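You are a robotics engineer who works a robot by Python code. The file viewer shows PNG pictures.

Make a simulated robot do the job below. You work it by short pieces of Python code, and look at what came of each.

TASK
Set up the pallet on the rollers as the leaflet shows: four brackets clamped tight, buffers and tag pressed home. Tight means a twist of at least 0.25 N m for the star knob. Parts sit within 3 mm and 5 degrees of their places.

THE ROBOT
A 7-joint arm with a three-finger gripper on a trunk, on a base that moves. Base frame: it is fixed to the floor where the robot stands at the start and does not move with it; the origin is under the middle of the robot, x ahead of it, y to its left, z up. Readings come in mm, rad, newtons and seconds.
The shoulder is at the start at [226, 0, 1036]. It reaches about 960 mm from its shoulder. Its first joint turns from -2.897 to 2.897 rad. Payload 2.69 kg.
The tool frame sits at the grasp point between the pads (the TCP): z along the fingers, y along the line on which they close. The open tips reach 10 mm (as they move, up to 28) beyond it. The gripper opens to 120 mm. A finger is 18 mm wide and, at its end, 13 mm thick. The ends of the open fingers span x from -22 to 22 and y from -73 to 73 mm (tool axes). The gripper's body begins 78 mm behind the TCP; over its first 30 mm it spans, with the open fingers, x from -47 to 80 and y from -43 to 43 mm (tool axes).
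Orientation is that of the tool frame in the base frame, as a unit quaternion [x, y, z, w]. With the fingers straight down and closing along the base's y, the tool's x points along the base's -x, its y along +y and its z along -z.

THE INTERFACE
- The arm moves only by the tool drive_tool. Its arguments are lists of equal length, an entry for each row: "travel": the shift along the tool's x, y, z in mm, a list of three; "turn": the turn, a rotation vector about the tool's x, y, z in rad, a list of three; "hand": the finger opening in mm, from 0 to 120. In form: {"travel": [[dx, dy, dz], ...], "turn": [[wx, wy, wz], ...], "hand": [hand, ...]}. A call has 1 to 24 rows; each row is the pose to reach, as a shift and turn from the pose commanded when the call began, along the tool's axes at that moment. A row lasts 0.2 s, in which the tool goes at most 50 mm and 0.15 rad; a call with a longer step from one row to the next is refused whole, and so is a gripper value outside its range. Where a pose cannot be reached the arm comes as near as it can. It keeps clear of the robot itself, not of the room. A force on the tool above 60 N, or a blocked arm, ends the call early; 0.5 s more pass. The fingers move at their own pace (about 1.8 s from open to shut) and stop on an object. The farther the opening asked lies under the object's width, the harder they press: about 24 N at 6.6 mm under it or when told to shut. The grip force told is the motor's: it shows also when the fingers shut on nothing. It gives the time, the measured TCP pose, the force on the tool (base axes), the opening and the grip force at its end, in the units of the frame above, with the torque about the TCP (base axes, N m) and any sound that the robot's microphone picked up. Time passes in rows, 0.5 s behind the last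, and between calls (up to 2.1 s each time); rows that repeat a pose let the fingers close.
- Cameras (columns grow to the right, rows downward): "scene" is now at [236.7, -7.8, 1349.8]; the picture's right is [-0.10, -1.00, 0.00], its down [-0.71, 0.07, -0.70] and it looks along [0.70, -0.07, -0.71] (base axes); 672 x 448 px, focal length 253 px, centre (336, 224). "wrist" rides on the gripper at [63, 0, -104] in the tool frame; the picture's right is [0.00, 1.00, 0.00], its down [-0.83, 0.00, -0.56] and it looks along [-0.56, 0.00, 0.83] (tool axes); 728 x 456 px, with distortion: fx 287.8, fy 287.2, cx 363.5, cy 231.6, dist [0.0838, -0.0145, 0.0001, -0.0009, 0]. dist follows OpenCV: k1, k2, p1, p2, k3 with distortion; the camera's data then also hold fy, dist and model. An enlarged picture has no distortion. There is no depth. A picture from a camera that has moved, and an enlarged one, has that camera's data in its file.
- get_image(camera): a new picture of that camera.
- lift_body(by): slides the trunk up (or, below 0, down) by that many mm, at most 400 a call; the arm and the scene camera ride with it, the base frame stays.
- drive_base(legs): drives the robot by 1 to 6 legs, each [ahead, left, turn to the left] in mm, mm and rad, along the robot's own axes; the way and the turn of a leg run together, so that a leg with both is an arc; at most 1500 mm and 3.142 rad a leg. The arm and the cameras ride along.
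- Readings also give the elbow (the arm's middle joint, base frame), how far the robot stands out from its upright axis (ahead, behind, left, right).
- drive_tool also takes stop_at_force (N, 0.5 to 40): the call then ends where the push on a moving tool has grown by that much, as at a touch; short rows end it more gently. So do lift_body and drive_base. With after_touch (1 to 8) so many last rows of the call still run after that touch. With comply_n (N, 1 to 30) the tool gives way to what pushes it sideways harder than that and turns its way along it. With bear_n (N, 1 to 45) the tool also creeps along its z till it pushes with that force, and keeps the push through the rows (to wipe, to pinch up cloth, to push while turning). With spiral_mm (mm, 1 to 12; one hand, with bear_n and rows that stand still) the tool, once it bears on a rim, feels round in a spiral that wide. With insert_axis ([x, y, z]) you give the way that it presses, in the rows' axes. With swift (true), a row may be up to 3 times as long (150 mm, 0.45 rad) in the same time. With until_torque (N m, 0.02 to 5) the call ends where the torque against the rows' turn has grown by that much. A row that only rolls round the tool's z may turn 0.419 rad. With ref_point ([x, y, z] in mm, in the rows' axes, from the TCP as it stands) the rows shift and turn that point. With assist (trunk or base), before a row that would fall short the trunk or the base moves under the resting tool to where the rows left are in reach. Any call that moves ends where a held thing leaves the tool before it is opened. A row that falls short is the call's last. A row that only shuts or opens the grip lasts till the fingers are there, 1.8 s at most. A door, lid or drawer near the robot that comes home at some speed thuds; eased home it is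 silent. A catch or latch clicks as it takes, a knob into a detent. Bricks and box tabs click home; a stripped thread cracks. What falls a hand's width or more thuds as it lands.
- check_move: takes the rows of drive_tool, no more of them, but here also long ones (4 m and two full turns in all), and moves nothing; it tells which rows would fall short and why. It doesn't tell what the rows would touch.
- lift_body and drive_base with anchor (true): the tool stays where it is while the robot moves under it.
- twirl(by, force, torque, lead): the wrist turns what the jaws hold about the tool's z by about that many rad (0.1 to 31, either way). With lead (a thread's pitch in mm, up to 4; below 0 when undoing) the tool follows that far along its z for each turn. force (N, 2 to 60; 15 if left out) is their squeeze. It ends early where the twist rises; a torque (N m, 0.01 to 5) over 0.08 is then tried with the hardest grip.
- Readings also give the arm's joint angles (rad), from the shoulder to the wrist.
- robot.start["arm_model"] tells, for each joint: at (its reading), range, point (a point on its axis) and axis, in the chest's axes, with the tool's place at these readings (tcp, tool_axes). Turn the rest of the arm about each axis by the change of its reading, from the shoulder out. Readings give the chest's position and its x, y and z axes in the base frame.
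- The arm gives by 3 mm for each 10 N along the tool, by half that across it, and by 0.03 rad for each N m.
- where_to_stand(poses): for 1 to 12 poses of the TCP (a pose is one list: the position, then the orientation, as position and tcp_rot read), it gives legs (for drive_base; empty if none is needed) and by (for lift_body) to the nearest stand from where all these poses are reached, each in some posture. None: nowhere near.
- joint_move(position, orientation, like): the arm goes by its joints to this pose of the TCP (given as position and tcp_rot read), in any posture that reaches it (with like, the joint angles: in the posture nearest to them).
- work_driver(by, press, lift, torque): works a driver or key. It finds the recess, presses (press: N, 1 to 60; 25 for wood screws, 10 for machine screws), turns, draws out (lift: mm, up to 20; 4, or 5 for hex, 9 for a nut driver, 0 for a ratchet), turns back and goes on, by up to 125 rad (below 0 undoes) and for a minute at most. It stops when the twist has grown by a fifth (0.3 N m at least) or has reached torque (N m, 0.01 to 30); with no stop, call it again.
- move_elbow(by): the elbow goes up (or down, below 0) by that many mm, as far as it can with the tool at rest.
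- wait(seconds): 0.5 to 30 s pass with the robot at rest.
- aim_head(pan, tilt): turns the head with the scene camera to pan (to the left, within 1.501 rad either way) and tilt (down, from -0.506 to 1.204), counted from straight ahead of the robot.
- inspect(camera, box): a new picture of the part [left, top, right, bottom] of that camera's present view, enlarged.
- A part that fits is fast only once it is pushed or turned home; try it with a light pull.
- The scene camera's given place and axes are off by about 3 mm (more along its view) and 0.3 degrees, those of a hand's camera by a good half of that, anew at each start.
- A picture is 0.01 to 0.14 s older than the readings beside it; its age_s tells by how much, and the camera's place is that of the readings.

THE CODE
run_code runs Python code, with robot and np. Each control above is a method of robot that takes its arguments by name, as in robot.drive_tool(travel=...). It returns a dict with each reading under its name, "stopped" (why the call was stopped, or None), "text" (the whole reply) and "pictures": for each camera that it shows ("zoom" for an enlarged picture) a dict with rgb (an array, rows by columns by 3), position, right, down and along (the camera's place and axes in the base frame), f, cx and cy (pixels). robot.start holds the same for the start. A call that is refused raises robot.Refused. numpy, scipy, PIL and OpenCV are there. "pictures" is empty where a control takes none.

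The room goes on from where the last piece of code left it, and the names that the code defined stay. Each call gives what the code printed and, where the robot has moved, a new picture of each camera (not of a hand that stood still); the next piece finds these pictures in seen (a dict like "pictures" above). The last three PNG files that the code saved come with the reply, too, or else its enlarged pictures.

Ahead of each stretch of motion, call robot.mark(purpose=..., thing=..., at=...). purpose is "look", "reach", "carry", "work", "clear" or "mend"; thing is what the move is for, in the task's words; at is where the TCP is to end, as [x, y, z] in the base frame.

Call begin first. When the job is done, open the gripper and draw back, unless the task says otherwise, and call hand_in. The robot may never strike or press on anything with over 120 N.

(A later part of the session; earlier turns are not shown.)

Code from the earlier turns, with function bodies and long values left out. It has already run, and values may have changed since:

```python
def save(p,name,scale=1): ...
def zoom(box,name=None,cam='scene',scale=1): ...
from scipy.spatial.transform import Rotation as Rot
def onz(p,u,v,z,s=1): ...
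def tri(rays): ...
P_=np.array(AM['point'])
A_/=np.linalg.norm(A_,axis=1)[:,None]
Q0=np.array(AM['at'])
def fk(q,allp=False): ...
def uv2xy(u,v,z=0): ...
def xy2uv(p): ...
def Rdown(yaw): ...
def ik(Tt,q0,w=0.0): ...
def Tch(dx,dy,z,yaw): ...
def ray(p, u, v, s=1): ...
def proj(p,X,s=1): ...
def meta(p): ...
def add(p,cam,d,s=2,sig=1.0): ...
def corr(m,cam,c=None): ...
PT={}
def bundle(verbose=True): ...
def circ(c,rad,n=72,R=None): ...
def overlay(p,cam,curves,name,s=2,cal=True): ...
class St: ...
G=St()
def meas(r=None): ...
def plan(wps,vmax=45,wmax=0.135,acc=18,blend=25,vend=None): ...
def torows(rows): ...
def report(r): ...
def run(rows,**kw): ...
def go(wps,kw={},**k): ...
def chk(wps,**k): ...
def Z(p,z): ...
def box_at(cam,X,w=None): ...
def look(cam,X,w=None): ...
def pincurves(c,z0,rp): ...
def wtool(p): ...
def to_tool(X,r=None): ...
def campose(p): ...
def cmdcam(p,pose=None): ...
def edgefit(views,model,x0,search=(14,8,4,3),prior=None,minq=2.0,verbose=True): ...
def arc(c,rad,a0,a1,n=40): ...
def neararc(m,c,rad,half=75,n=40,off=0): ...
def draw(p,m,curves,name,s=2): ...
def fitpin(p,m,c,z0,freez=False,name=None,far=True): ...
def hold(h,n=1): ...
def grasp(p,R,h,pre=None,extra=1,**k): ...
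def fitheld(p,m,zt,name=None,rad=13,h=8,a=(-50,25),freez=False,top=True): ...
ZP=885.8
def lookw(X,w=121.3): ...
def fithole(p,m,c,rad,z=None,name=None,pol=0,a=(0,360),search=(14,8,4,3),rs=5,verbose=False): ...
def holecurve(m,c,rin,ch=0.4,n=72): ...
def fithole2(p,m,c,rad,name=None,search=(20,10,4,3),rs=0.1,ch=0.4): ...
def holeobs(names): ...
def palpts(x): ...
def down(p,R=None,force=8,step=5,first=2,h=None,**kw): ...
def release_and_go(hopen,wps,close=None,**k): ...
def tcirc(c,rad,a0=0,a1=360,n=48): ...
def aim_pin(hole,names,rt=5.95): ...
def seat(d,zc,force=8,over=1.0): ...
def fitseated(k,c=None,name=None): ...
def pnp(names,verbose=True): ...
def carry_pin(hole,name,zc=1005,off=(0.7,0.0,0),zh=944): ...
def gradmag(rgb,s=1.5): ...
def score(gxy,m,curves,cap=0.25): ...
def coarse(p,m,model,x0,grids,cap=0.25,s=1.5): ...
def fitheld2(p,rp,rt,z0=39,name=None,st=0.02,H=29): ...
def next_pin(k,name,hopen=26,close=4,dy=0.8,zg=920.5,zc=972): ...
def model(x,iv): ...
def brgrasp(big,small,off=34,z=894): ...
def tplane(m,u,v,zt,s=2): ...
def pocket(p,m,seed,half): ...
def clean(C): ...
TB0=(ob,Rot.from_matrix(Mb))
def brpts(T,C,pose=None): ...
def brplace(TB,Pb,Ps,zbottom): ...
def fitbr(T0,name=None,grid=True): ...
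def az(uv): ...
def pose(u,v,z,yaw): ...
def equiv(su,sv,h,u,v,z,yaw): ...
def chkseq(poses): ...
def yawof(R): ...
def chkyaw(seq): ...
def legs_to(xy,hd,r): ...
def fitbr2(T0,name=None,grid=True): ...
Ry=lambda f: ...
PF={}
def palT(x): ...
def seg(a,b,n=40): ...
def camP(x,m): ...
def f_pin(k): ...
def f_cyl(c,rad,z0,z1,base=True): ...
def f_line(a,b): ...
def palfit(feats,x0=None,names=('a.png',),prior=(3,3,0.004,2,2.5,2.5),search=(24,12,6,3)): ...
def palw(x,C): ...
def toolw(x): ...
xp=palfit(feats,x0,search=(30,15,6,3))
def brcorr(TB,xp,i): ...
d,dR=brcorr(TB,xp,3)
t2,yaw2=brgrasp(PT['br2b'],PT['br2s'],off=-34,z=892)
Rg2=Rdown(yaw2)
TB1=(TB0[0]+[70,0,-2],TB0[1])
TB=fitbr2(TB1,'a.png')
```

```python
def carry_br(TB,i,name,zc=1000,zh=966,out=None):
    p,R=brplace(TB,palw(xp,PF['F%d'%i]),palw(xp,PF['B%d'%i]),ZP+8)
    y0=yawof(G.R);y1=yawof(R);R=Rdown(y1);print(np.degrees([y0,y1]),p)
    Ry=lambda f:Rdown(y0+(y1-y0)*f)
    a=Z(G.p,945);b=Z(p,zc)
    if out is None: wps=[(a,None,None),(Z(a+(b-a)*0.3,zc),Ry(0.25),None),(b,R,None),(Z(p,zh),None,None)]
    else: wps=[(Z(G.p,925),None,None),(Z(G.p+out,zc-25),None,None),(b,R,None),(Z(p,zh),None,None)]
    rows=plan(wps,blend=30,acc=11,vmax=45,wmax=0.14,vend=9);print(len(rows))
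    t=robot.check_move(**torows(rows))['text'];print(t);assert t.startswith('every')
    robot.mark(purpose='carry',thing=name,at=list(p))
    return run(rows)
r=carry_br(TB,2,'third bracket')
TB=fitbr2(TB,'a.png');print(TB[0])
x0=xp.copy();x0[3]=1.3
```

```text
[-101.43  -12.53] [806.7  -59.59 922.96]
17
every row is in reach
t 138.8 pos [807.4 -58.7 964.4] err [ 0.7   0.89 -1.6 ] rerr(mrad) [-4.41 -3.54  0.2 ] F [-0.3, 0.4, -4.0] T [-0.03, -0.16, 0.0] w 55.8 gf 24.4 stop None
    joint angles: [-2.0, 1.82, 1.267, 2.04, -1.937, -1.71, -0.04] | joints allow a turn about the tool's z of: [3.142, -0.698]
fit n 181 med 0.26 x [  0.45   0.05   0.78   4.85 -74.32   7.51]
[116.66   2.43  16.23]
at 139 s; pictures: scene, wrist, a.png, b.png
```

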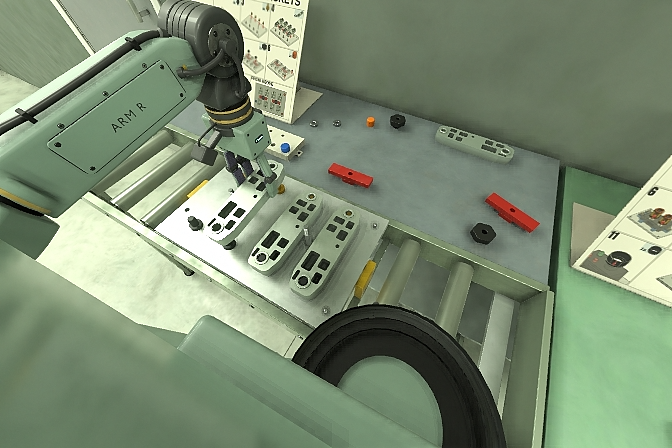

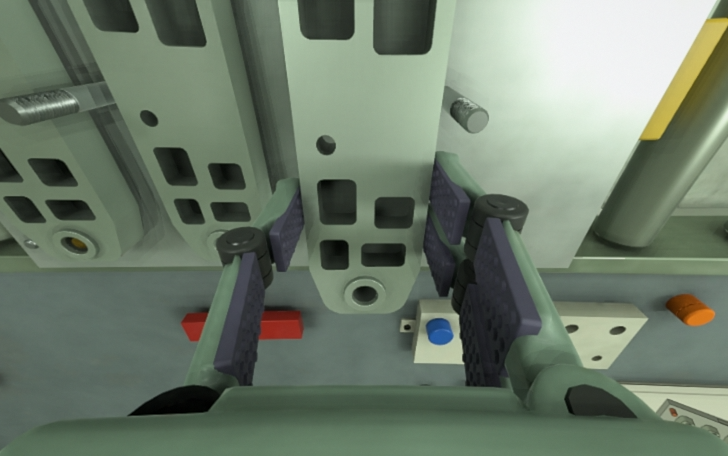

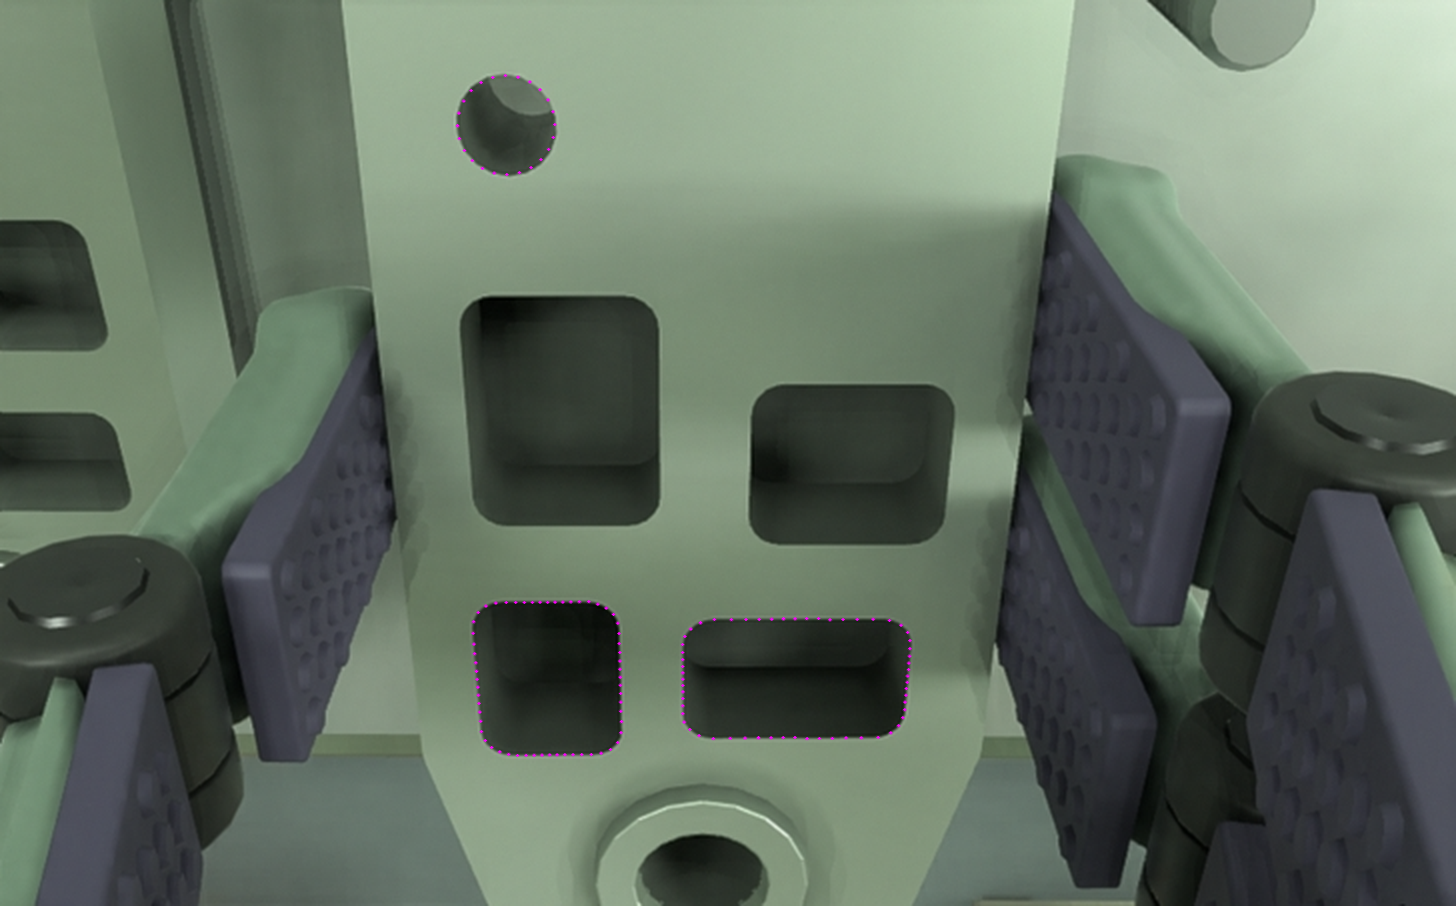

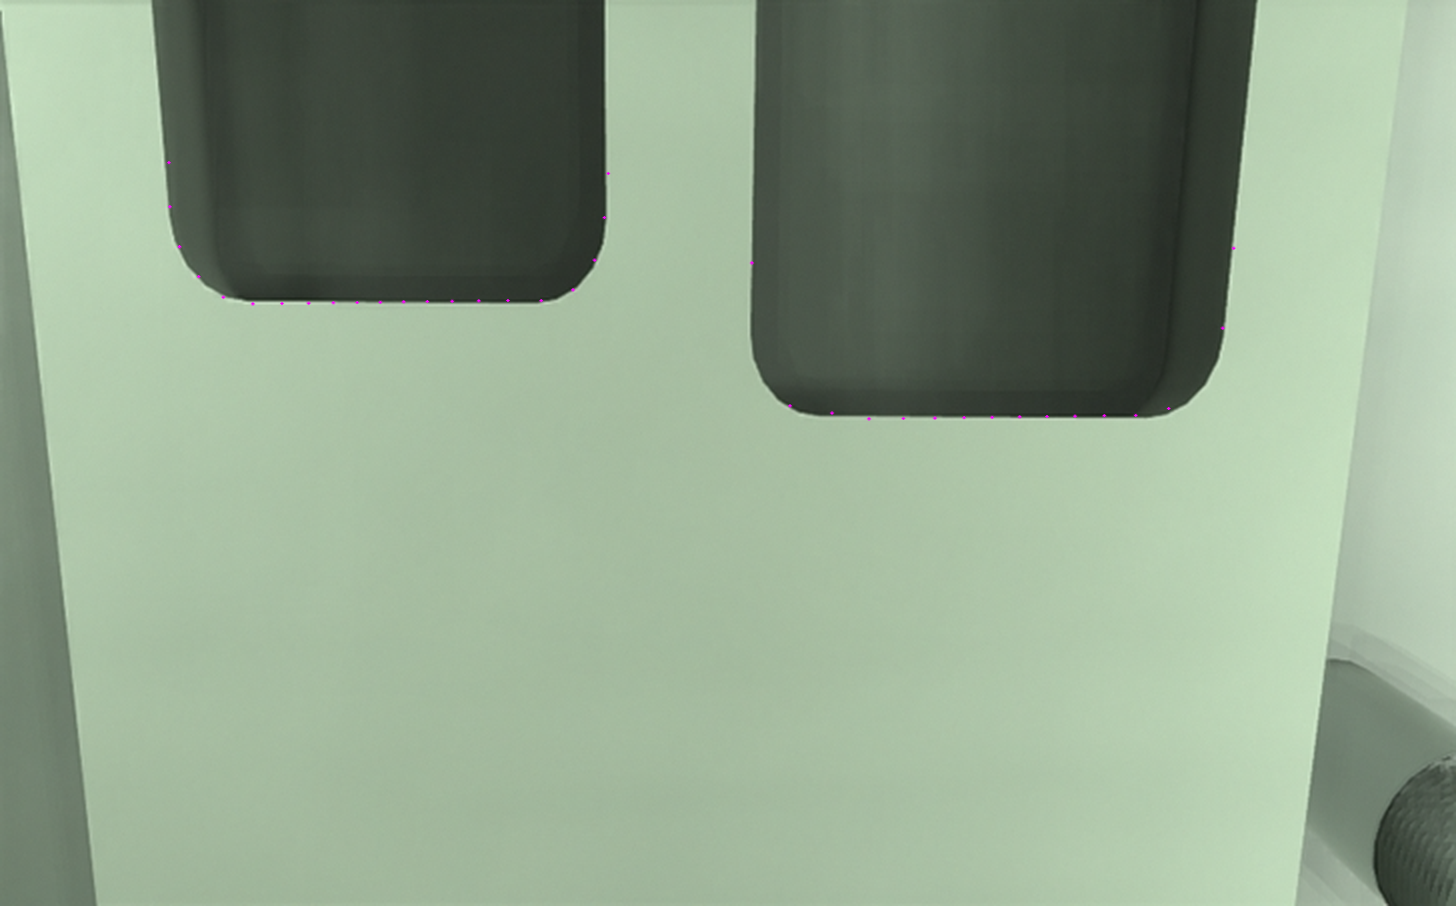

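```python
def f_top(c,rad,z): return (lambda cam:[arc(c+[0,0,z],rad,0,6.28,50)]),c+[0,0,z],121
feats=[f_line([130,185,0],[130,207,0]),f_line([75,210,0],[125,210,0]),f_line([130,-205,0],[130,-150,0]),f_cyl(PF['dB'],4,1,9),f_cyl(PF['S2'],5,18,36,False),f_top(PF['S1'],3.9,60)]
x0[3]=0.5;x0[4]=1
xp2=palfit(feats,x0,search=(30,15,6,3))
d,dR=brcorr(TB,xp2,2)
```

```text
fit n 214 med 0.26 x [762.43 -95.26  -0.22  -1.17   1.02  -9.73]
pallet [762.43 -95.26] -12.53014966906725 dz -1.1740505404453907 tilt [ 1.02 -9.73]
bores [[695.21 -32.38 925.6 ]
 [855.25 -70.27 938.87]] to go [ -0.68   0.36 -39.8 ] [ -0.05   0.65 -53.07]
shift [  2.08  -0.09 -41.16] turn mrad [21.89 77.57  2.73]
at 139 s; pictures: a.png
```

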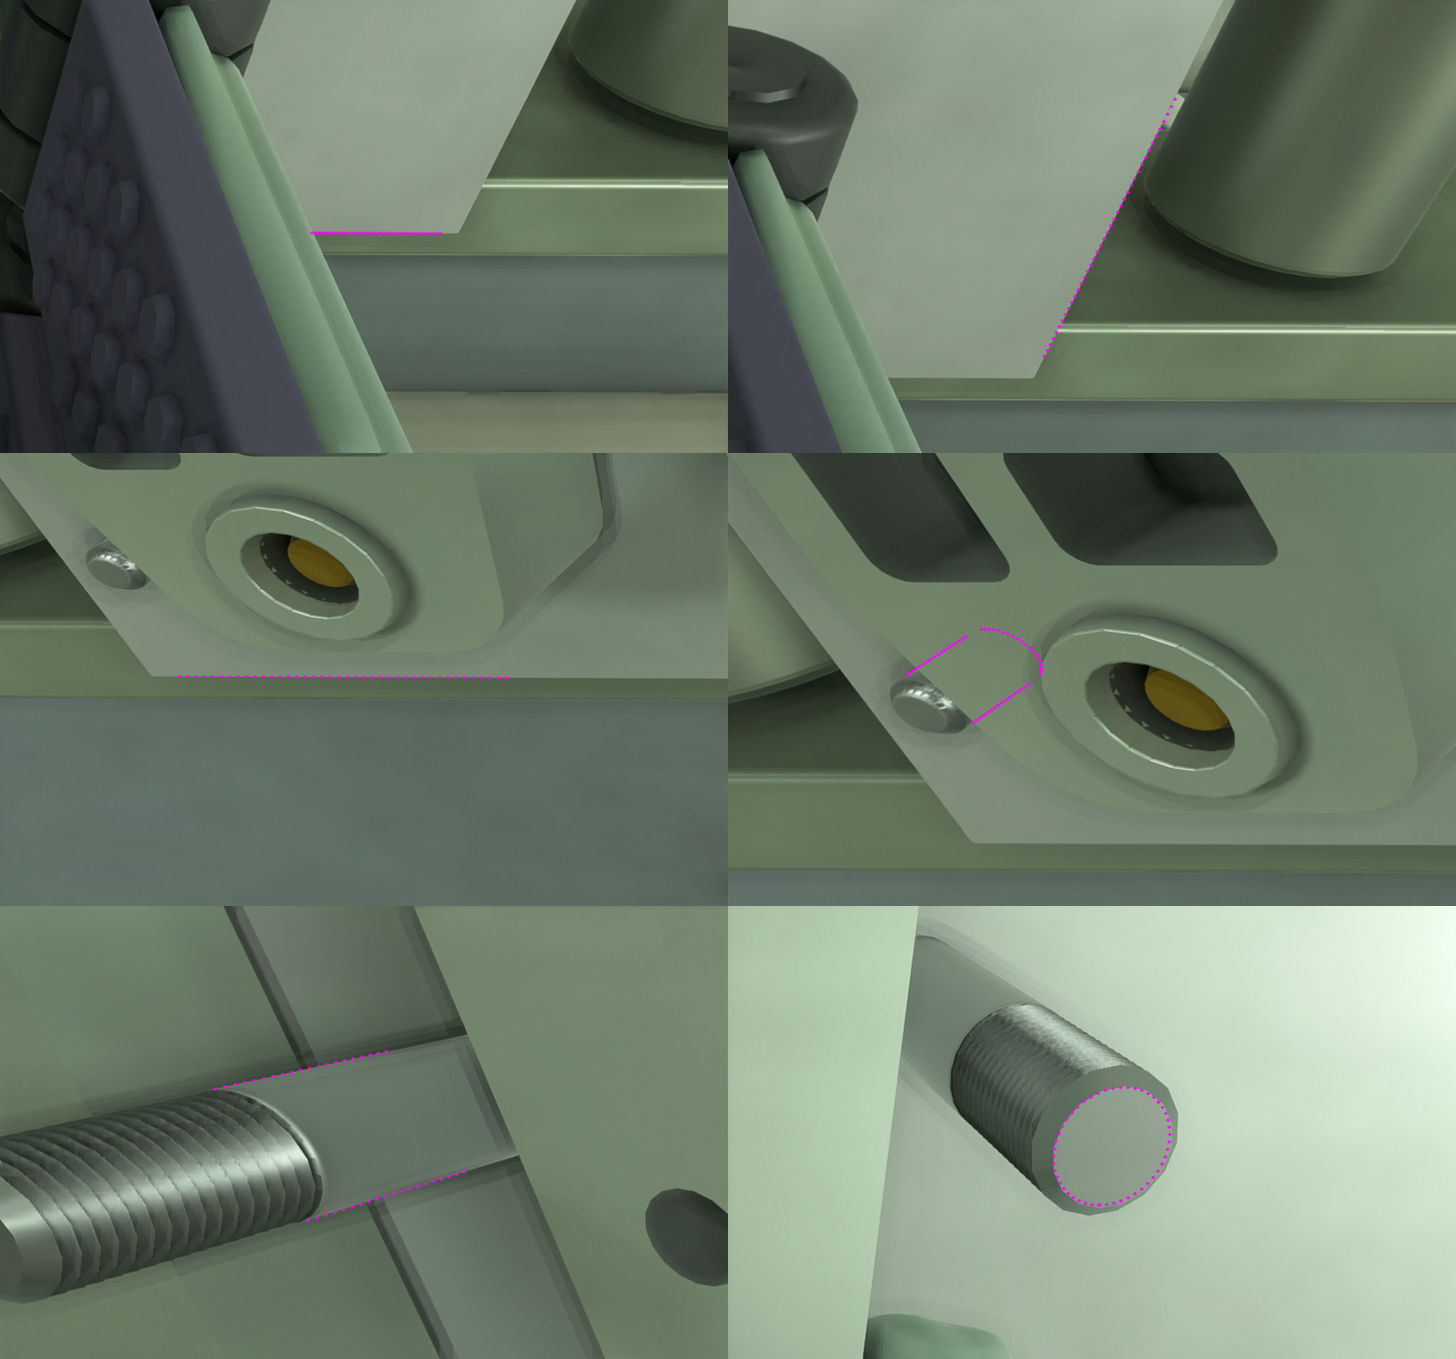

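```python
r=down(G.p+d-[0,0,1.5],R=dR*G.R,force=10,first=3)
```

```text
t 141.1 pos [809.9 -59.  923.9] err [1.12 0.68 0.56] rerr(mrad) [-2.12 -7.33 -0.54] F [-0.9, -0.4, -0.6] T [-0.05, -0.23, 0.0] w 55.8 gf 24.1 stop None
    joint angles: [-1.951, 1.805, 1.377, 2.054, -1.869, -1.702, -0.072] | joints allow a turn about the tool's z of: [3.142, -1.047]
at 141 s; pictures: scene, wrist
```

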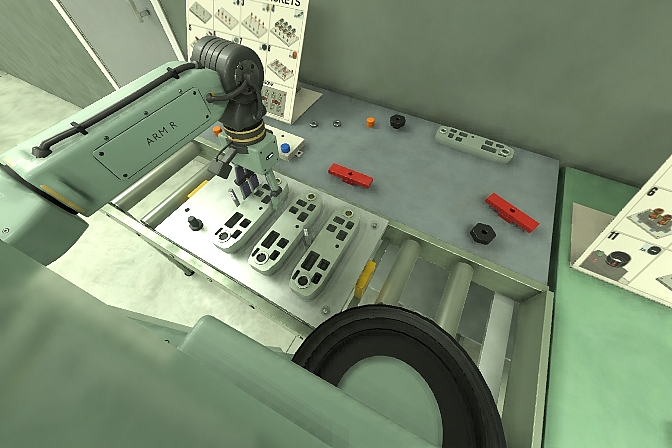

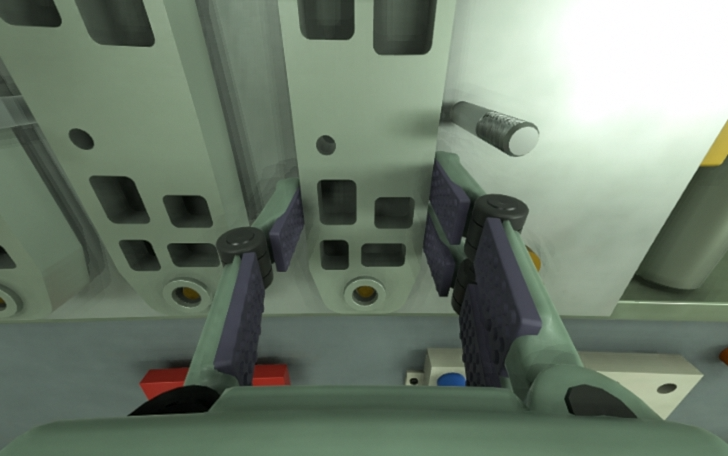

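```python
zs=zoom([160,20,320,180]);m=corr(meta(zs),'s')
W=G.p+G.R.apply([0,0,-235]);q=np.array(G.r['joint angles'])
def axes(q):
    T=np.eye(4);out=[]
    for i in range(7):
        out.append(T[:3,:3]@A_[i]);R=Rot.from_rotvec(A_[i]*(q[i]-Q0[i])).as_matrix();M=np.eye(4);M[:3,:3]=R;M[:3,3]=P_[i]-R@P_[i];T=T@M
    return np.array(out)
Cx=np.array(G.r['chest axes']).T;a6=Cx@axes(q)[5];print(a6)
Rz=Rot.align_vectors([a6],[[0,0,1]])[0].as_matrix()
draw(zs,m,[circ(W+a6*s,40,60,Rz) for s in (-35,35)]+[circ(G.p+G.R.apply([0,0,-150]),42,60)],'a.png')
t4,yaw4=brgrasp(PT['br4b'],PT['br4s'],off=-22,z=893);Rg4=Rdown(yaw4);print(xy2uv(t4),np.degrees(yaw4))
cp=np.array(G.r['chest position']);Tt=np.eye(4);Tt[:3,:3]=Cx.T@Rg4.as_matrix();Tt[:3,3]=Cx.T@(t4-cp)
q4,e,er,el=ik(Tt,np.array([-0.5,1.7,1.55,1,-1.7,-1.65,-2]),0.02);a=Cx@axes(q4)[5];print(q4,e,a,xy2uv(a))
```

```text
[-0.28 -0.96  0.  ]
[1249.73 -218.42] 75.11815296156736
[-0.41  1.75  1.62  0.91 -1.74 -1.64 -1.97] 0.003746741551837659 [-0.61 -0.79  0.  ] [-0.43 -0.9 ]
at 141 s; pictures: a.png
```

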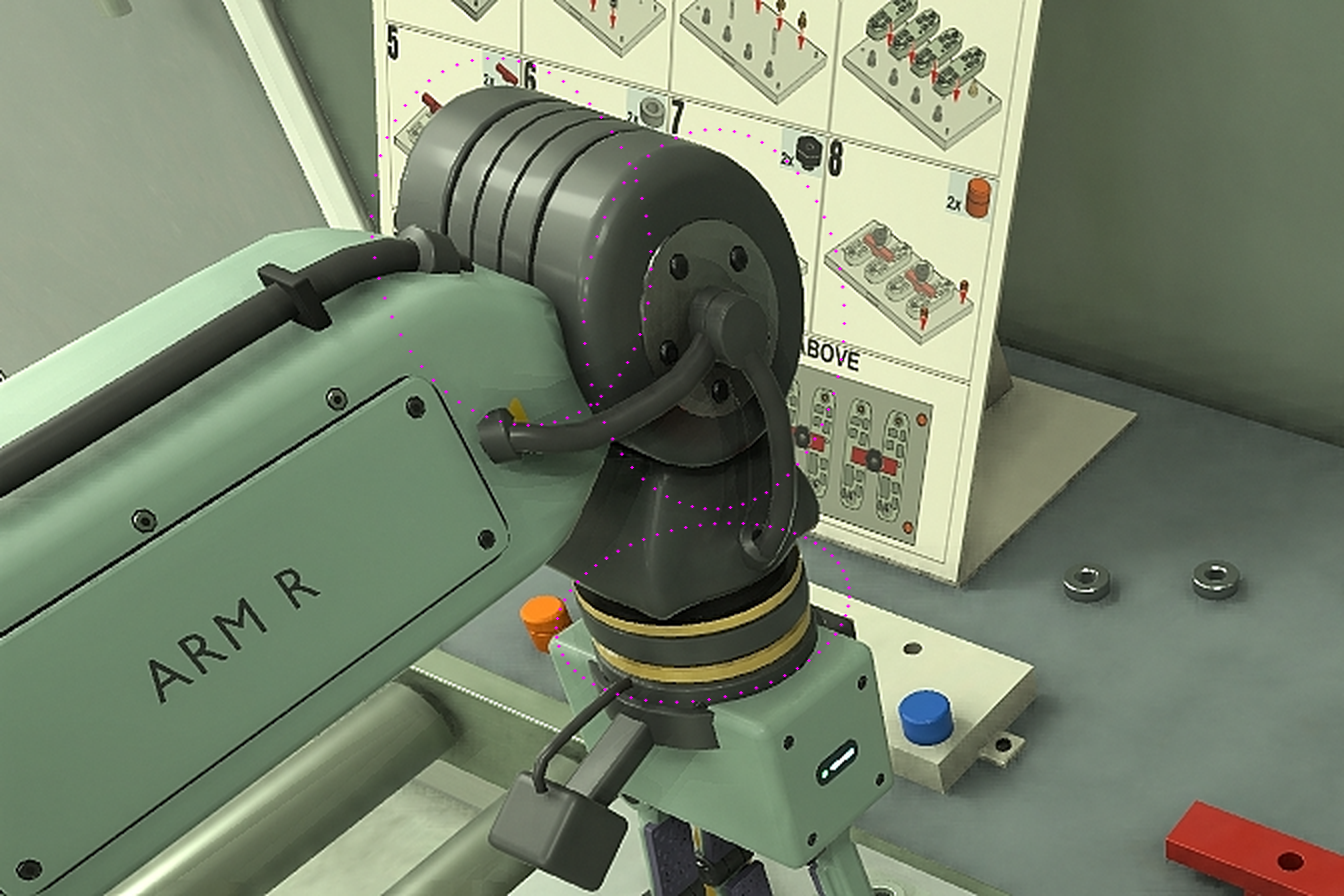

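```python
t4[2]=892.5
wps=[(Z(G.p,992),None,None),(Z(t4,955),Rg4,72),(t4,None,None)]
chk(wps)
robot.mark(purpose='reach',thing='fourth bracket',at=list(t4))
r=release_and_go(68,wps,close=40,blend=28,acc=16,vend=6,vmax=46,wmax=0.148)
TB1=(TB0[0]+[58,0,-2],TB0[1])
TB=fitbr2(TB1,'a.png');print(TB[0])
```

```text
every row is in reach
t 146.9 pos [1177.  -476.6  893. ] err [1.65 0.98 0.5 ] rerr(mrad) [-0.37 -2.81  1.55] F [-0.5, -0.5, 1.5] T [0.0, -0.04, -0.07] w 55.8 gf 24.4 stop None
    mean force: [0.22, 0.1, 0.45] | joint angles: [-0.403, 1.791, 1.719, 0.906, -1.833, -1.592, -1.955] | joints allow a turn about the tool's z of: [4.887, -1.047]
fit n 181 med 0.24 x [ -0.1    0.57  -0.65  -4.59   7.82 -14.18]
[104.58   1.56   7.22]
at 147 s; pictures: scene, wrist, a.png, b.png
```

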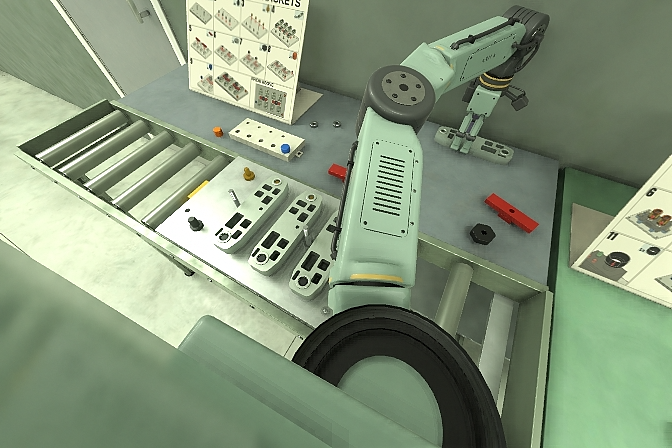

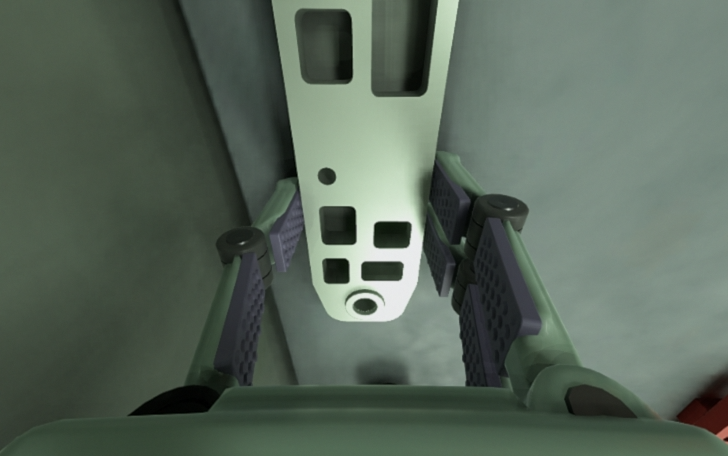

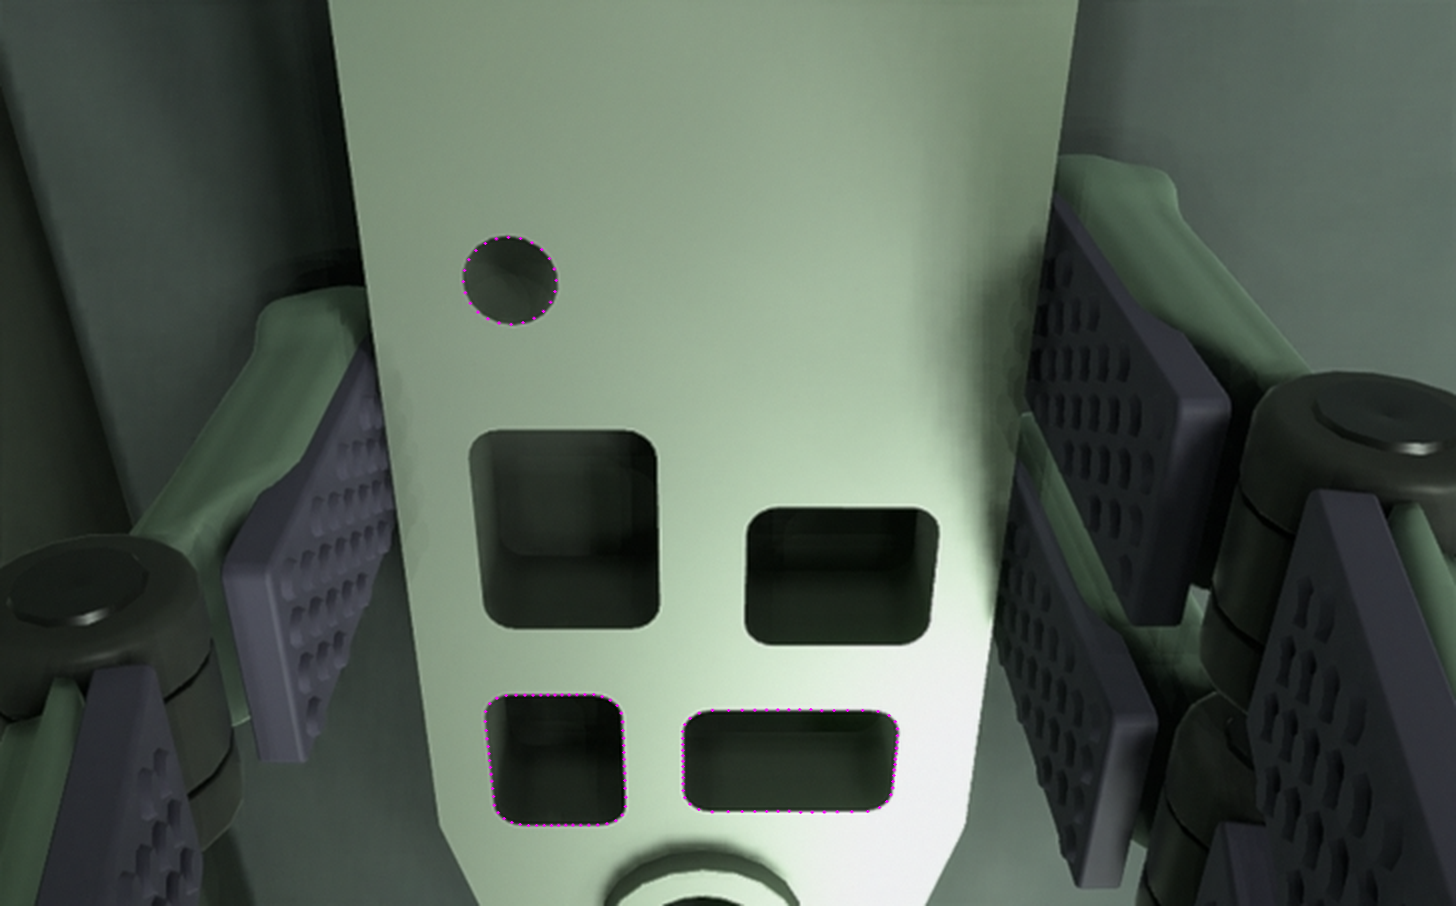

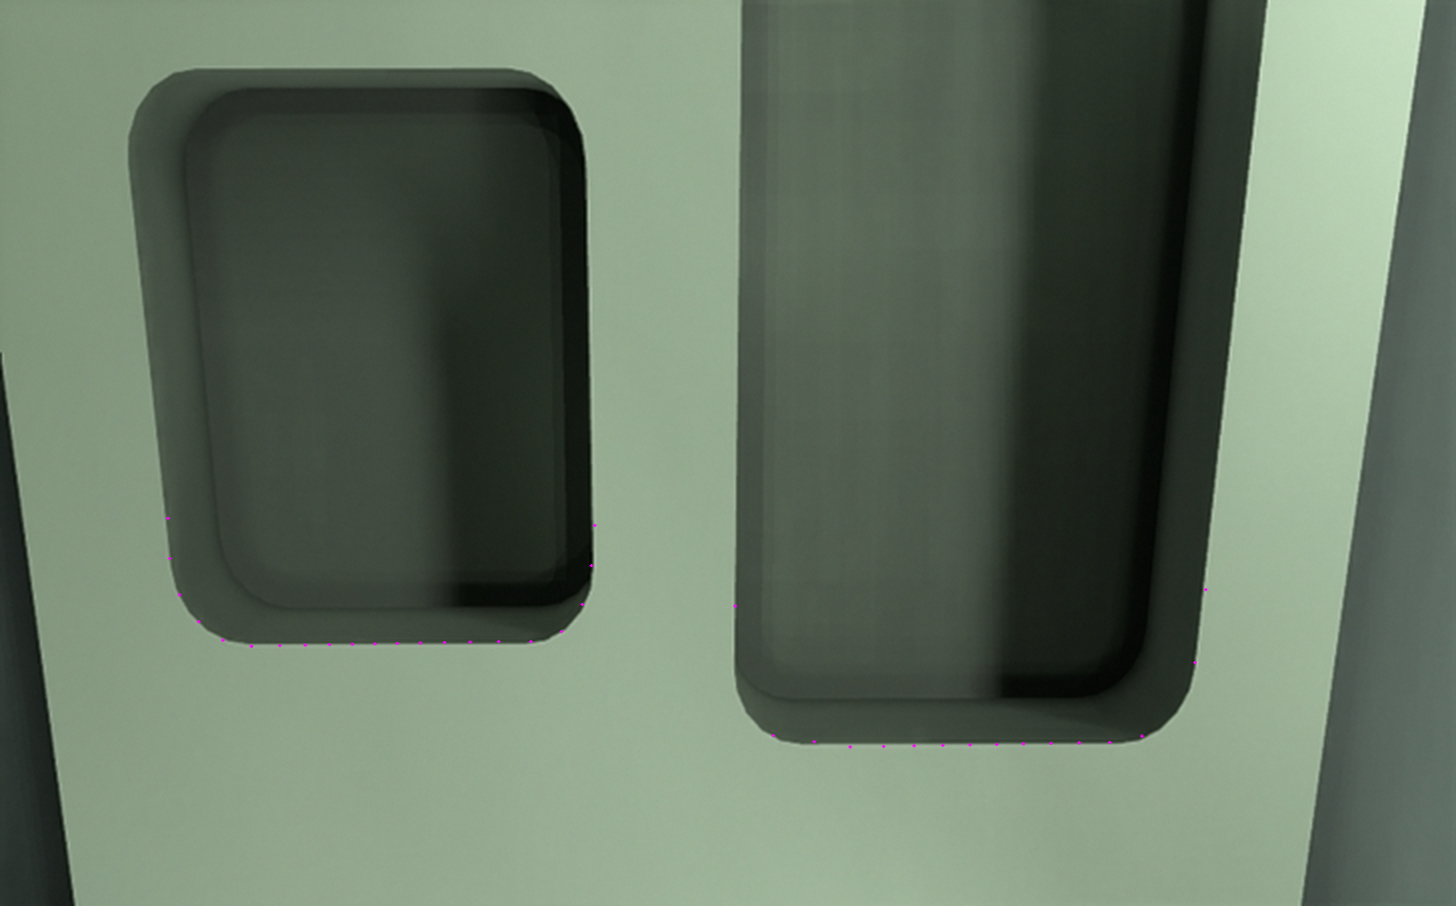

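```python
xp=(xp+xp2)/2
r=carry_br(TB,1,'fourth bracket')
TB=fitbr2(TB,'a.png');print(TB[0])
```

```text
[ 75.12 -12.59] [815.18  31.13 923.85]
20
every row is in reach
t 152.1 pos [815.3  30.  964.8] err [ 0.12 -1.13 -1.2 ] rerr(mrad) [-0.88 -7.95  3.36] F [0.3, -0.2, -4.4] T [-0.05, -0.12, 0.01] w 55.8 gf 24.1 stop None
    joint angles: [-1.976, 1.775, 1.302, 1.796, -1.838, -1.773, 0.187] | joints allow a turn about the tool's z of: [2.793, -1.571]
fit n 181 med 0.25 x [-0.04  0.01  0.02 -0.01  0.1   0.4 ]
[104.54   1.61   7.24]
at 152 s; pictures: scene, wrist, a.png, b.png
```

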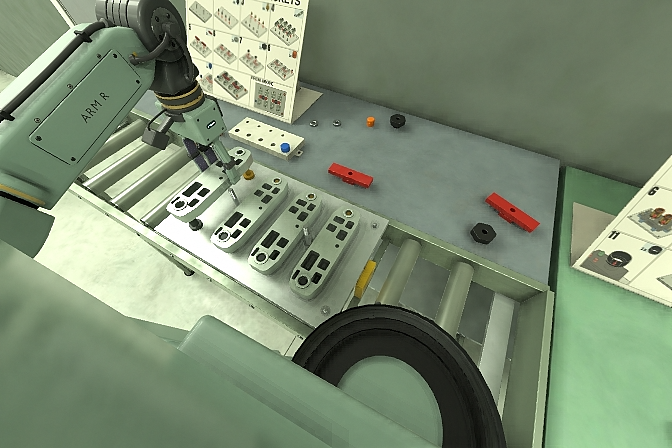

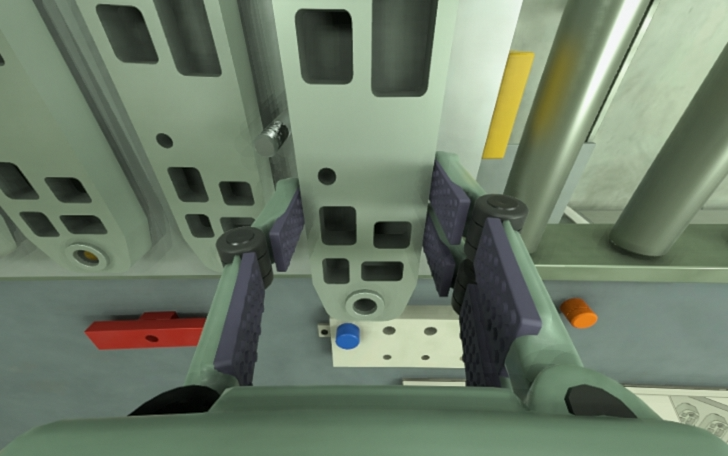

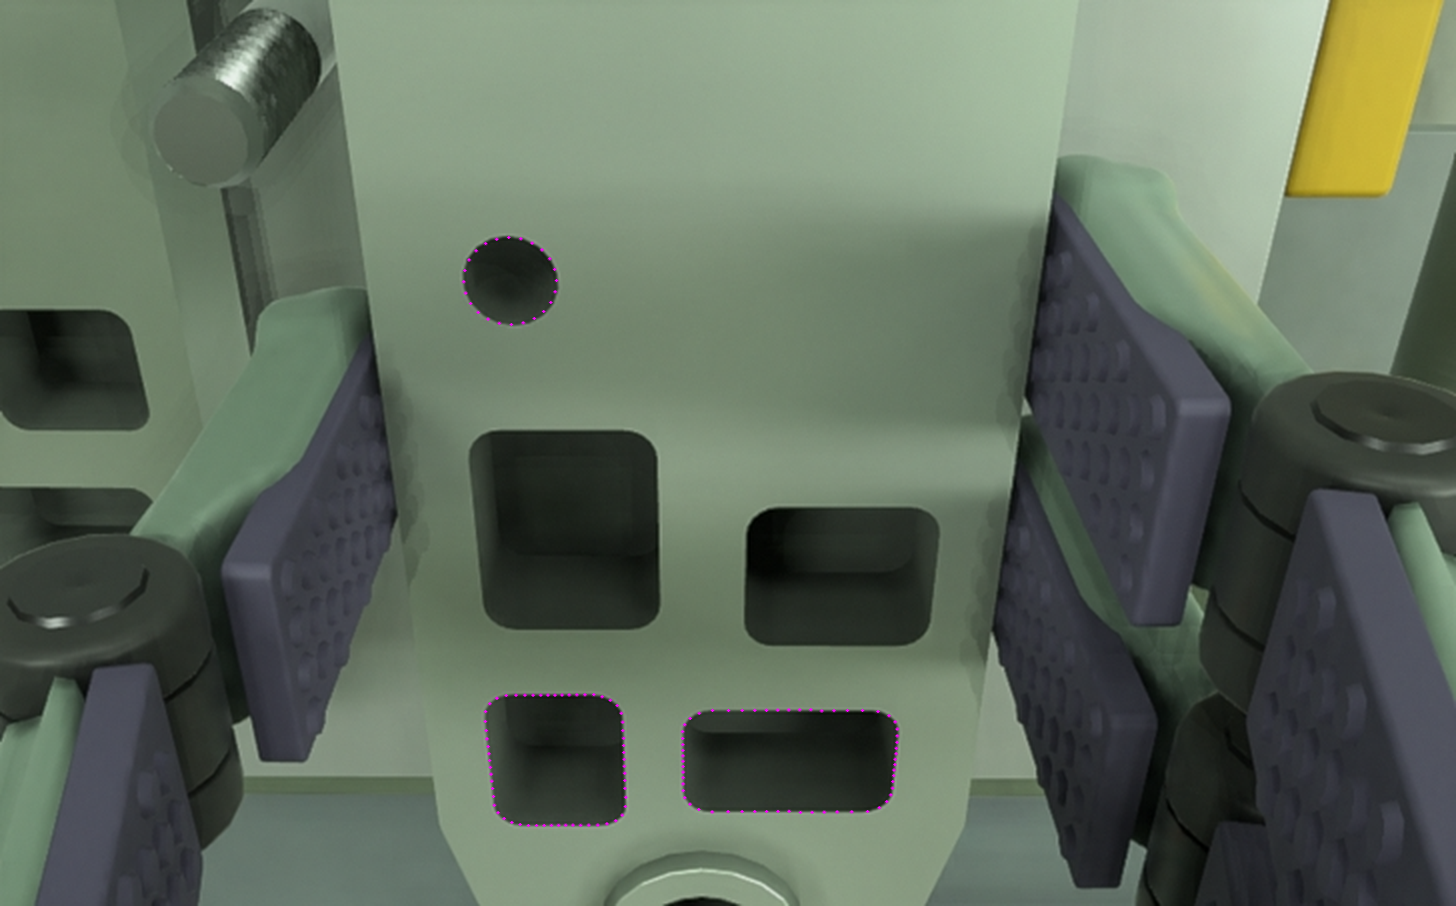

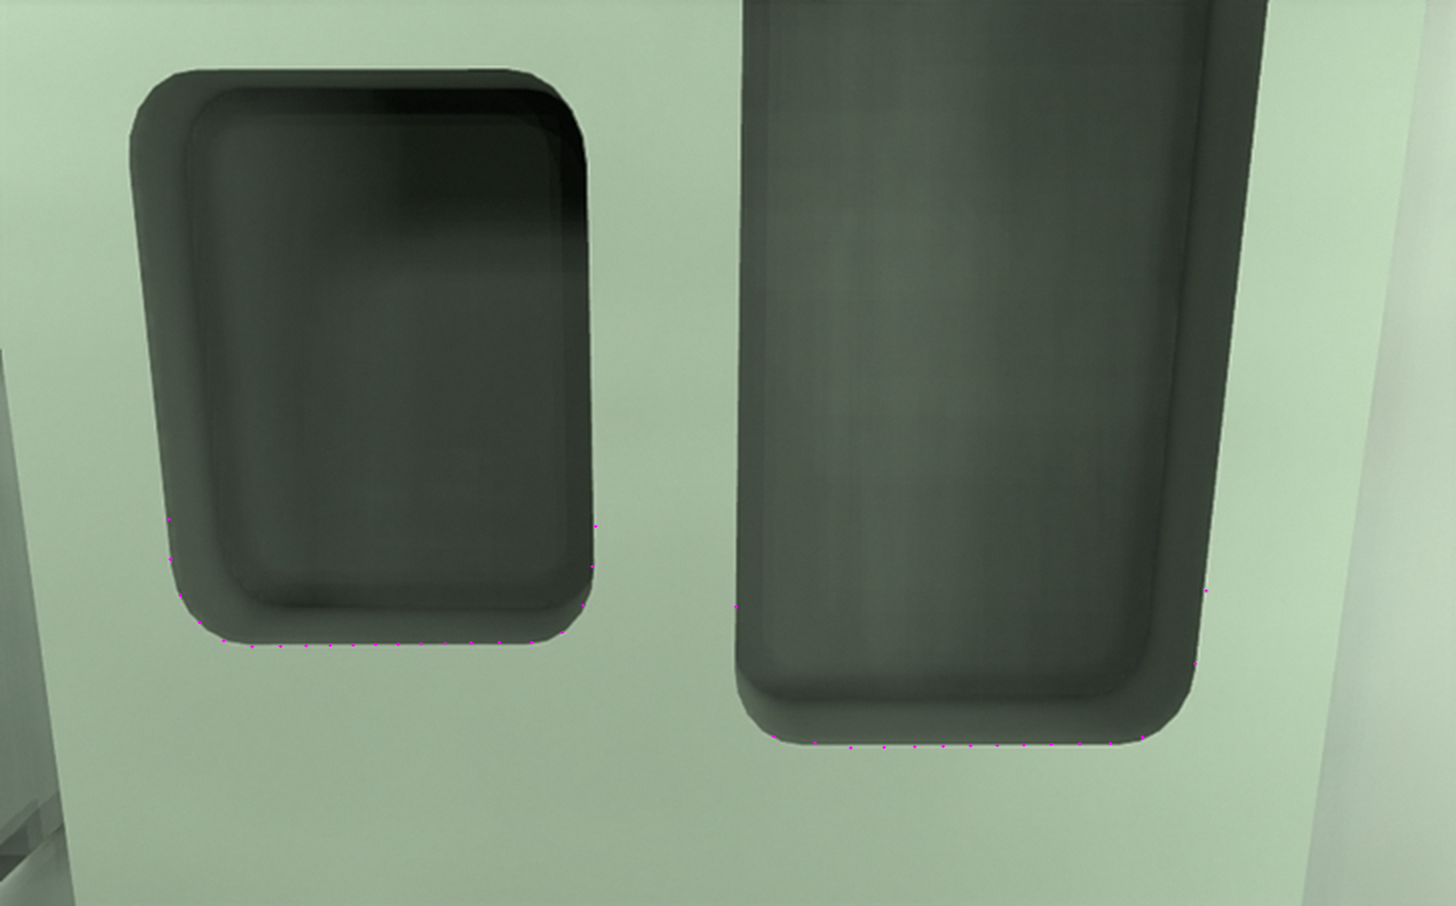

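```python
feats=[f_line([130,172,0],[130,183,0]),f_line([-35,210,0],[30,210,0]),f_line([130,-90,0],[130,-10,0]),f_top(PF['S1'],3.9,60),f_line([130,70,0],[130,95,0]),f_line([130,0,0],[130,30,0])]
x0=xp.copy();x0[3]=-0.5;x0[4:]=[3,-9]
xp2=palfit(feats,x0,search=(30,15,6,3))
d,dR=brcorr(TB,xp2,1)
```

```text
fit n 179 med 0.25 x [762.08 -93.94  -0.22  -0.17   1.99 -14.18]
pallet [762.08 -93.94] -12.658721938533784 dz -0.1715043502554444 tilt [  1.99 -14.18]
bores [[713.78  55.69 935.2 ]
 [874.52  18.43 936.09]] to go [  0.27   1.58 -49.4 ] [  0.11   0.87 -50.29]
shift [  0.39   1.37 -41.95] turn mrad [-8.15  7.43 -4.44]
at 152 s; pictures: a.png
```

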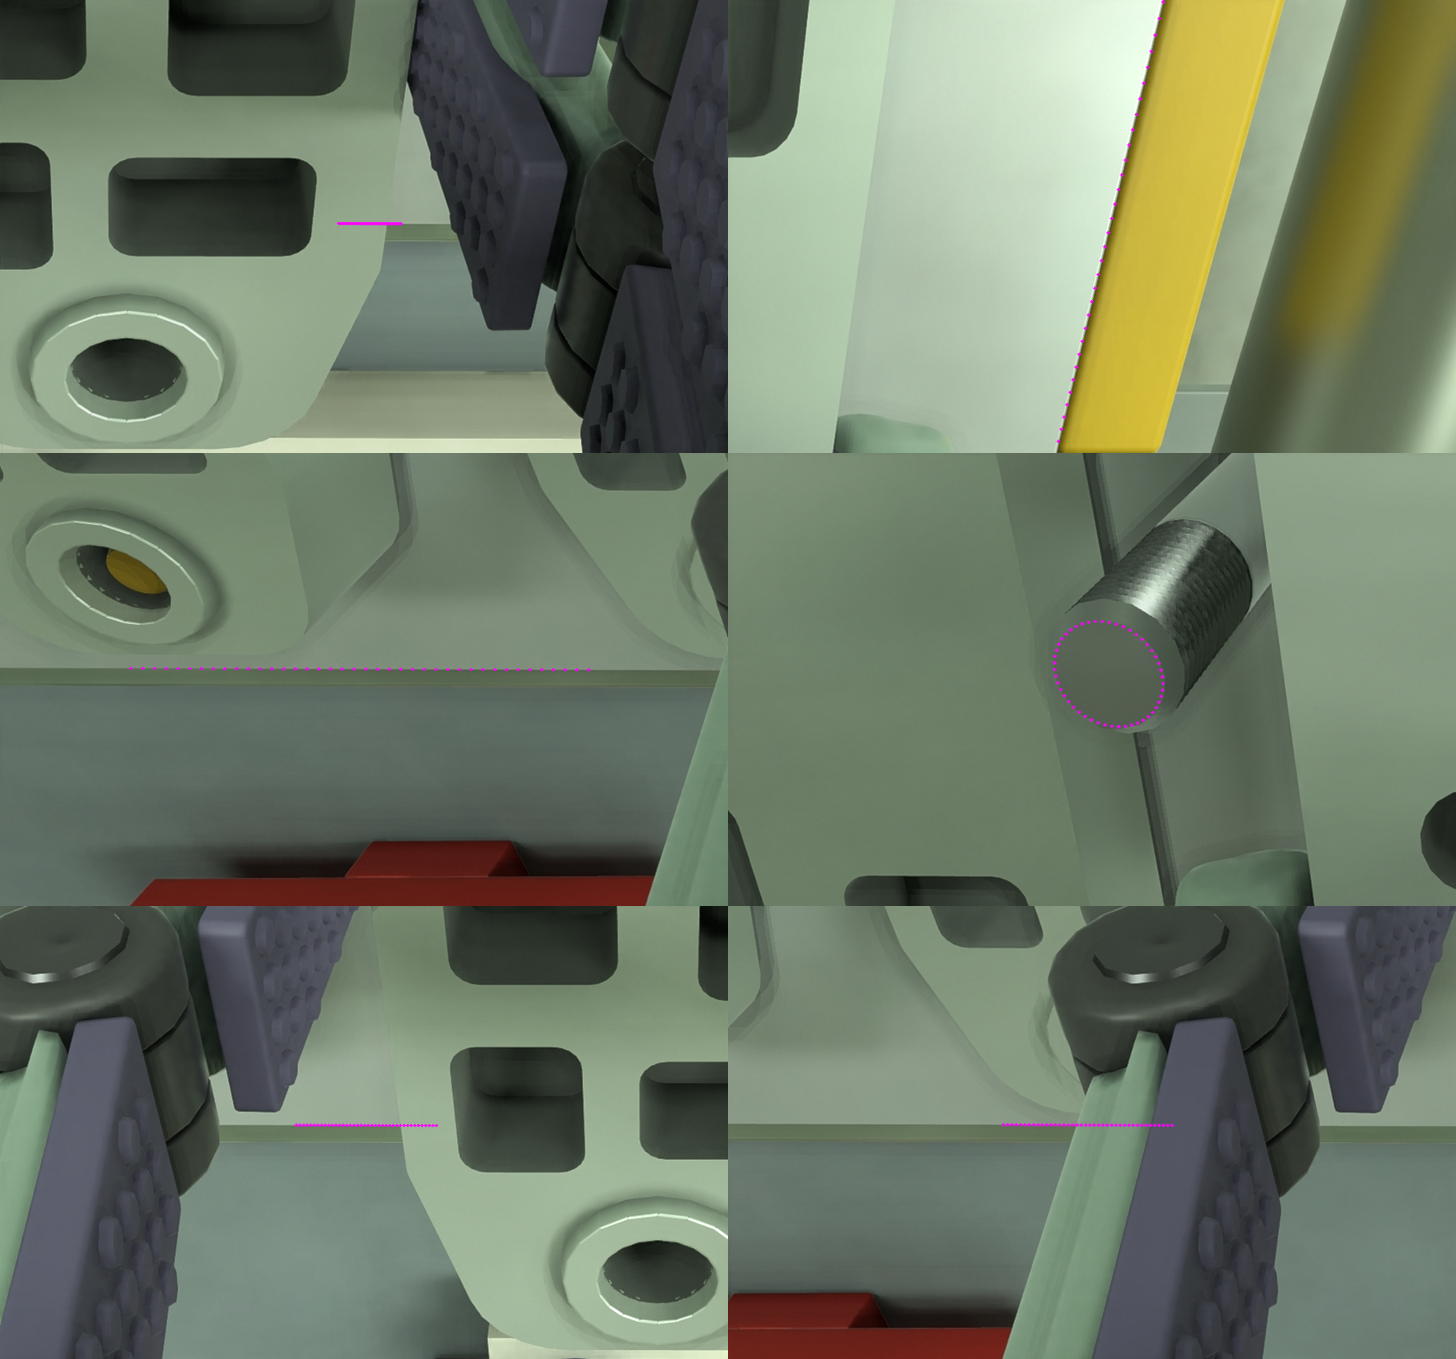

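```python
dR2=Rot.from_rotvec(dR.as_rotvec()*0.6)
r=down(G.p+d*[0.7,0.7,1]-[0,0,1.5],R=dR2*G.R,force=10,first=3)
zr1=zoom([305,140,417,215],'a.png',scale=2);zr2=zoom([450,178,562,253],'b.png',scale=2)
```

```text
t 154.2 pos [816.1  33.8 923. ] err [0.65 1.71 0.45] rerr(mrad) [ 0.7  -6.    4.04] F [0.1, 0.1, -1.0] T [0.04, 0.02, -0.03] w 55.8 gf 23.5 stop None
    joint angles: [-1.983, 1.724, 1.372, 1.827, -1.777, -1.719, 0.187] | joints allow a turn about the tool's z of: [2.793, -2.443]
at 154 s; pictures: scene, wrist, a.png, b.png
```

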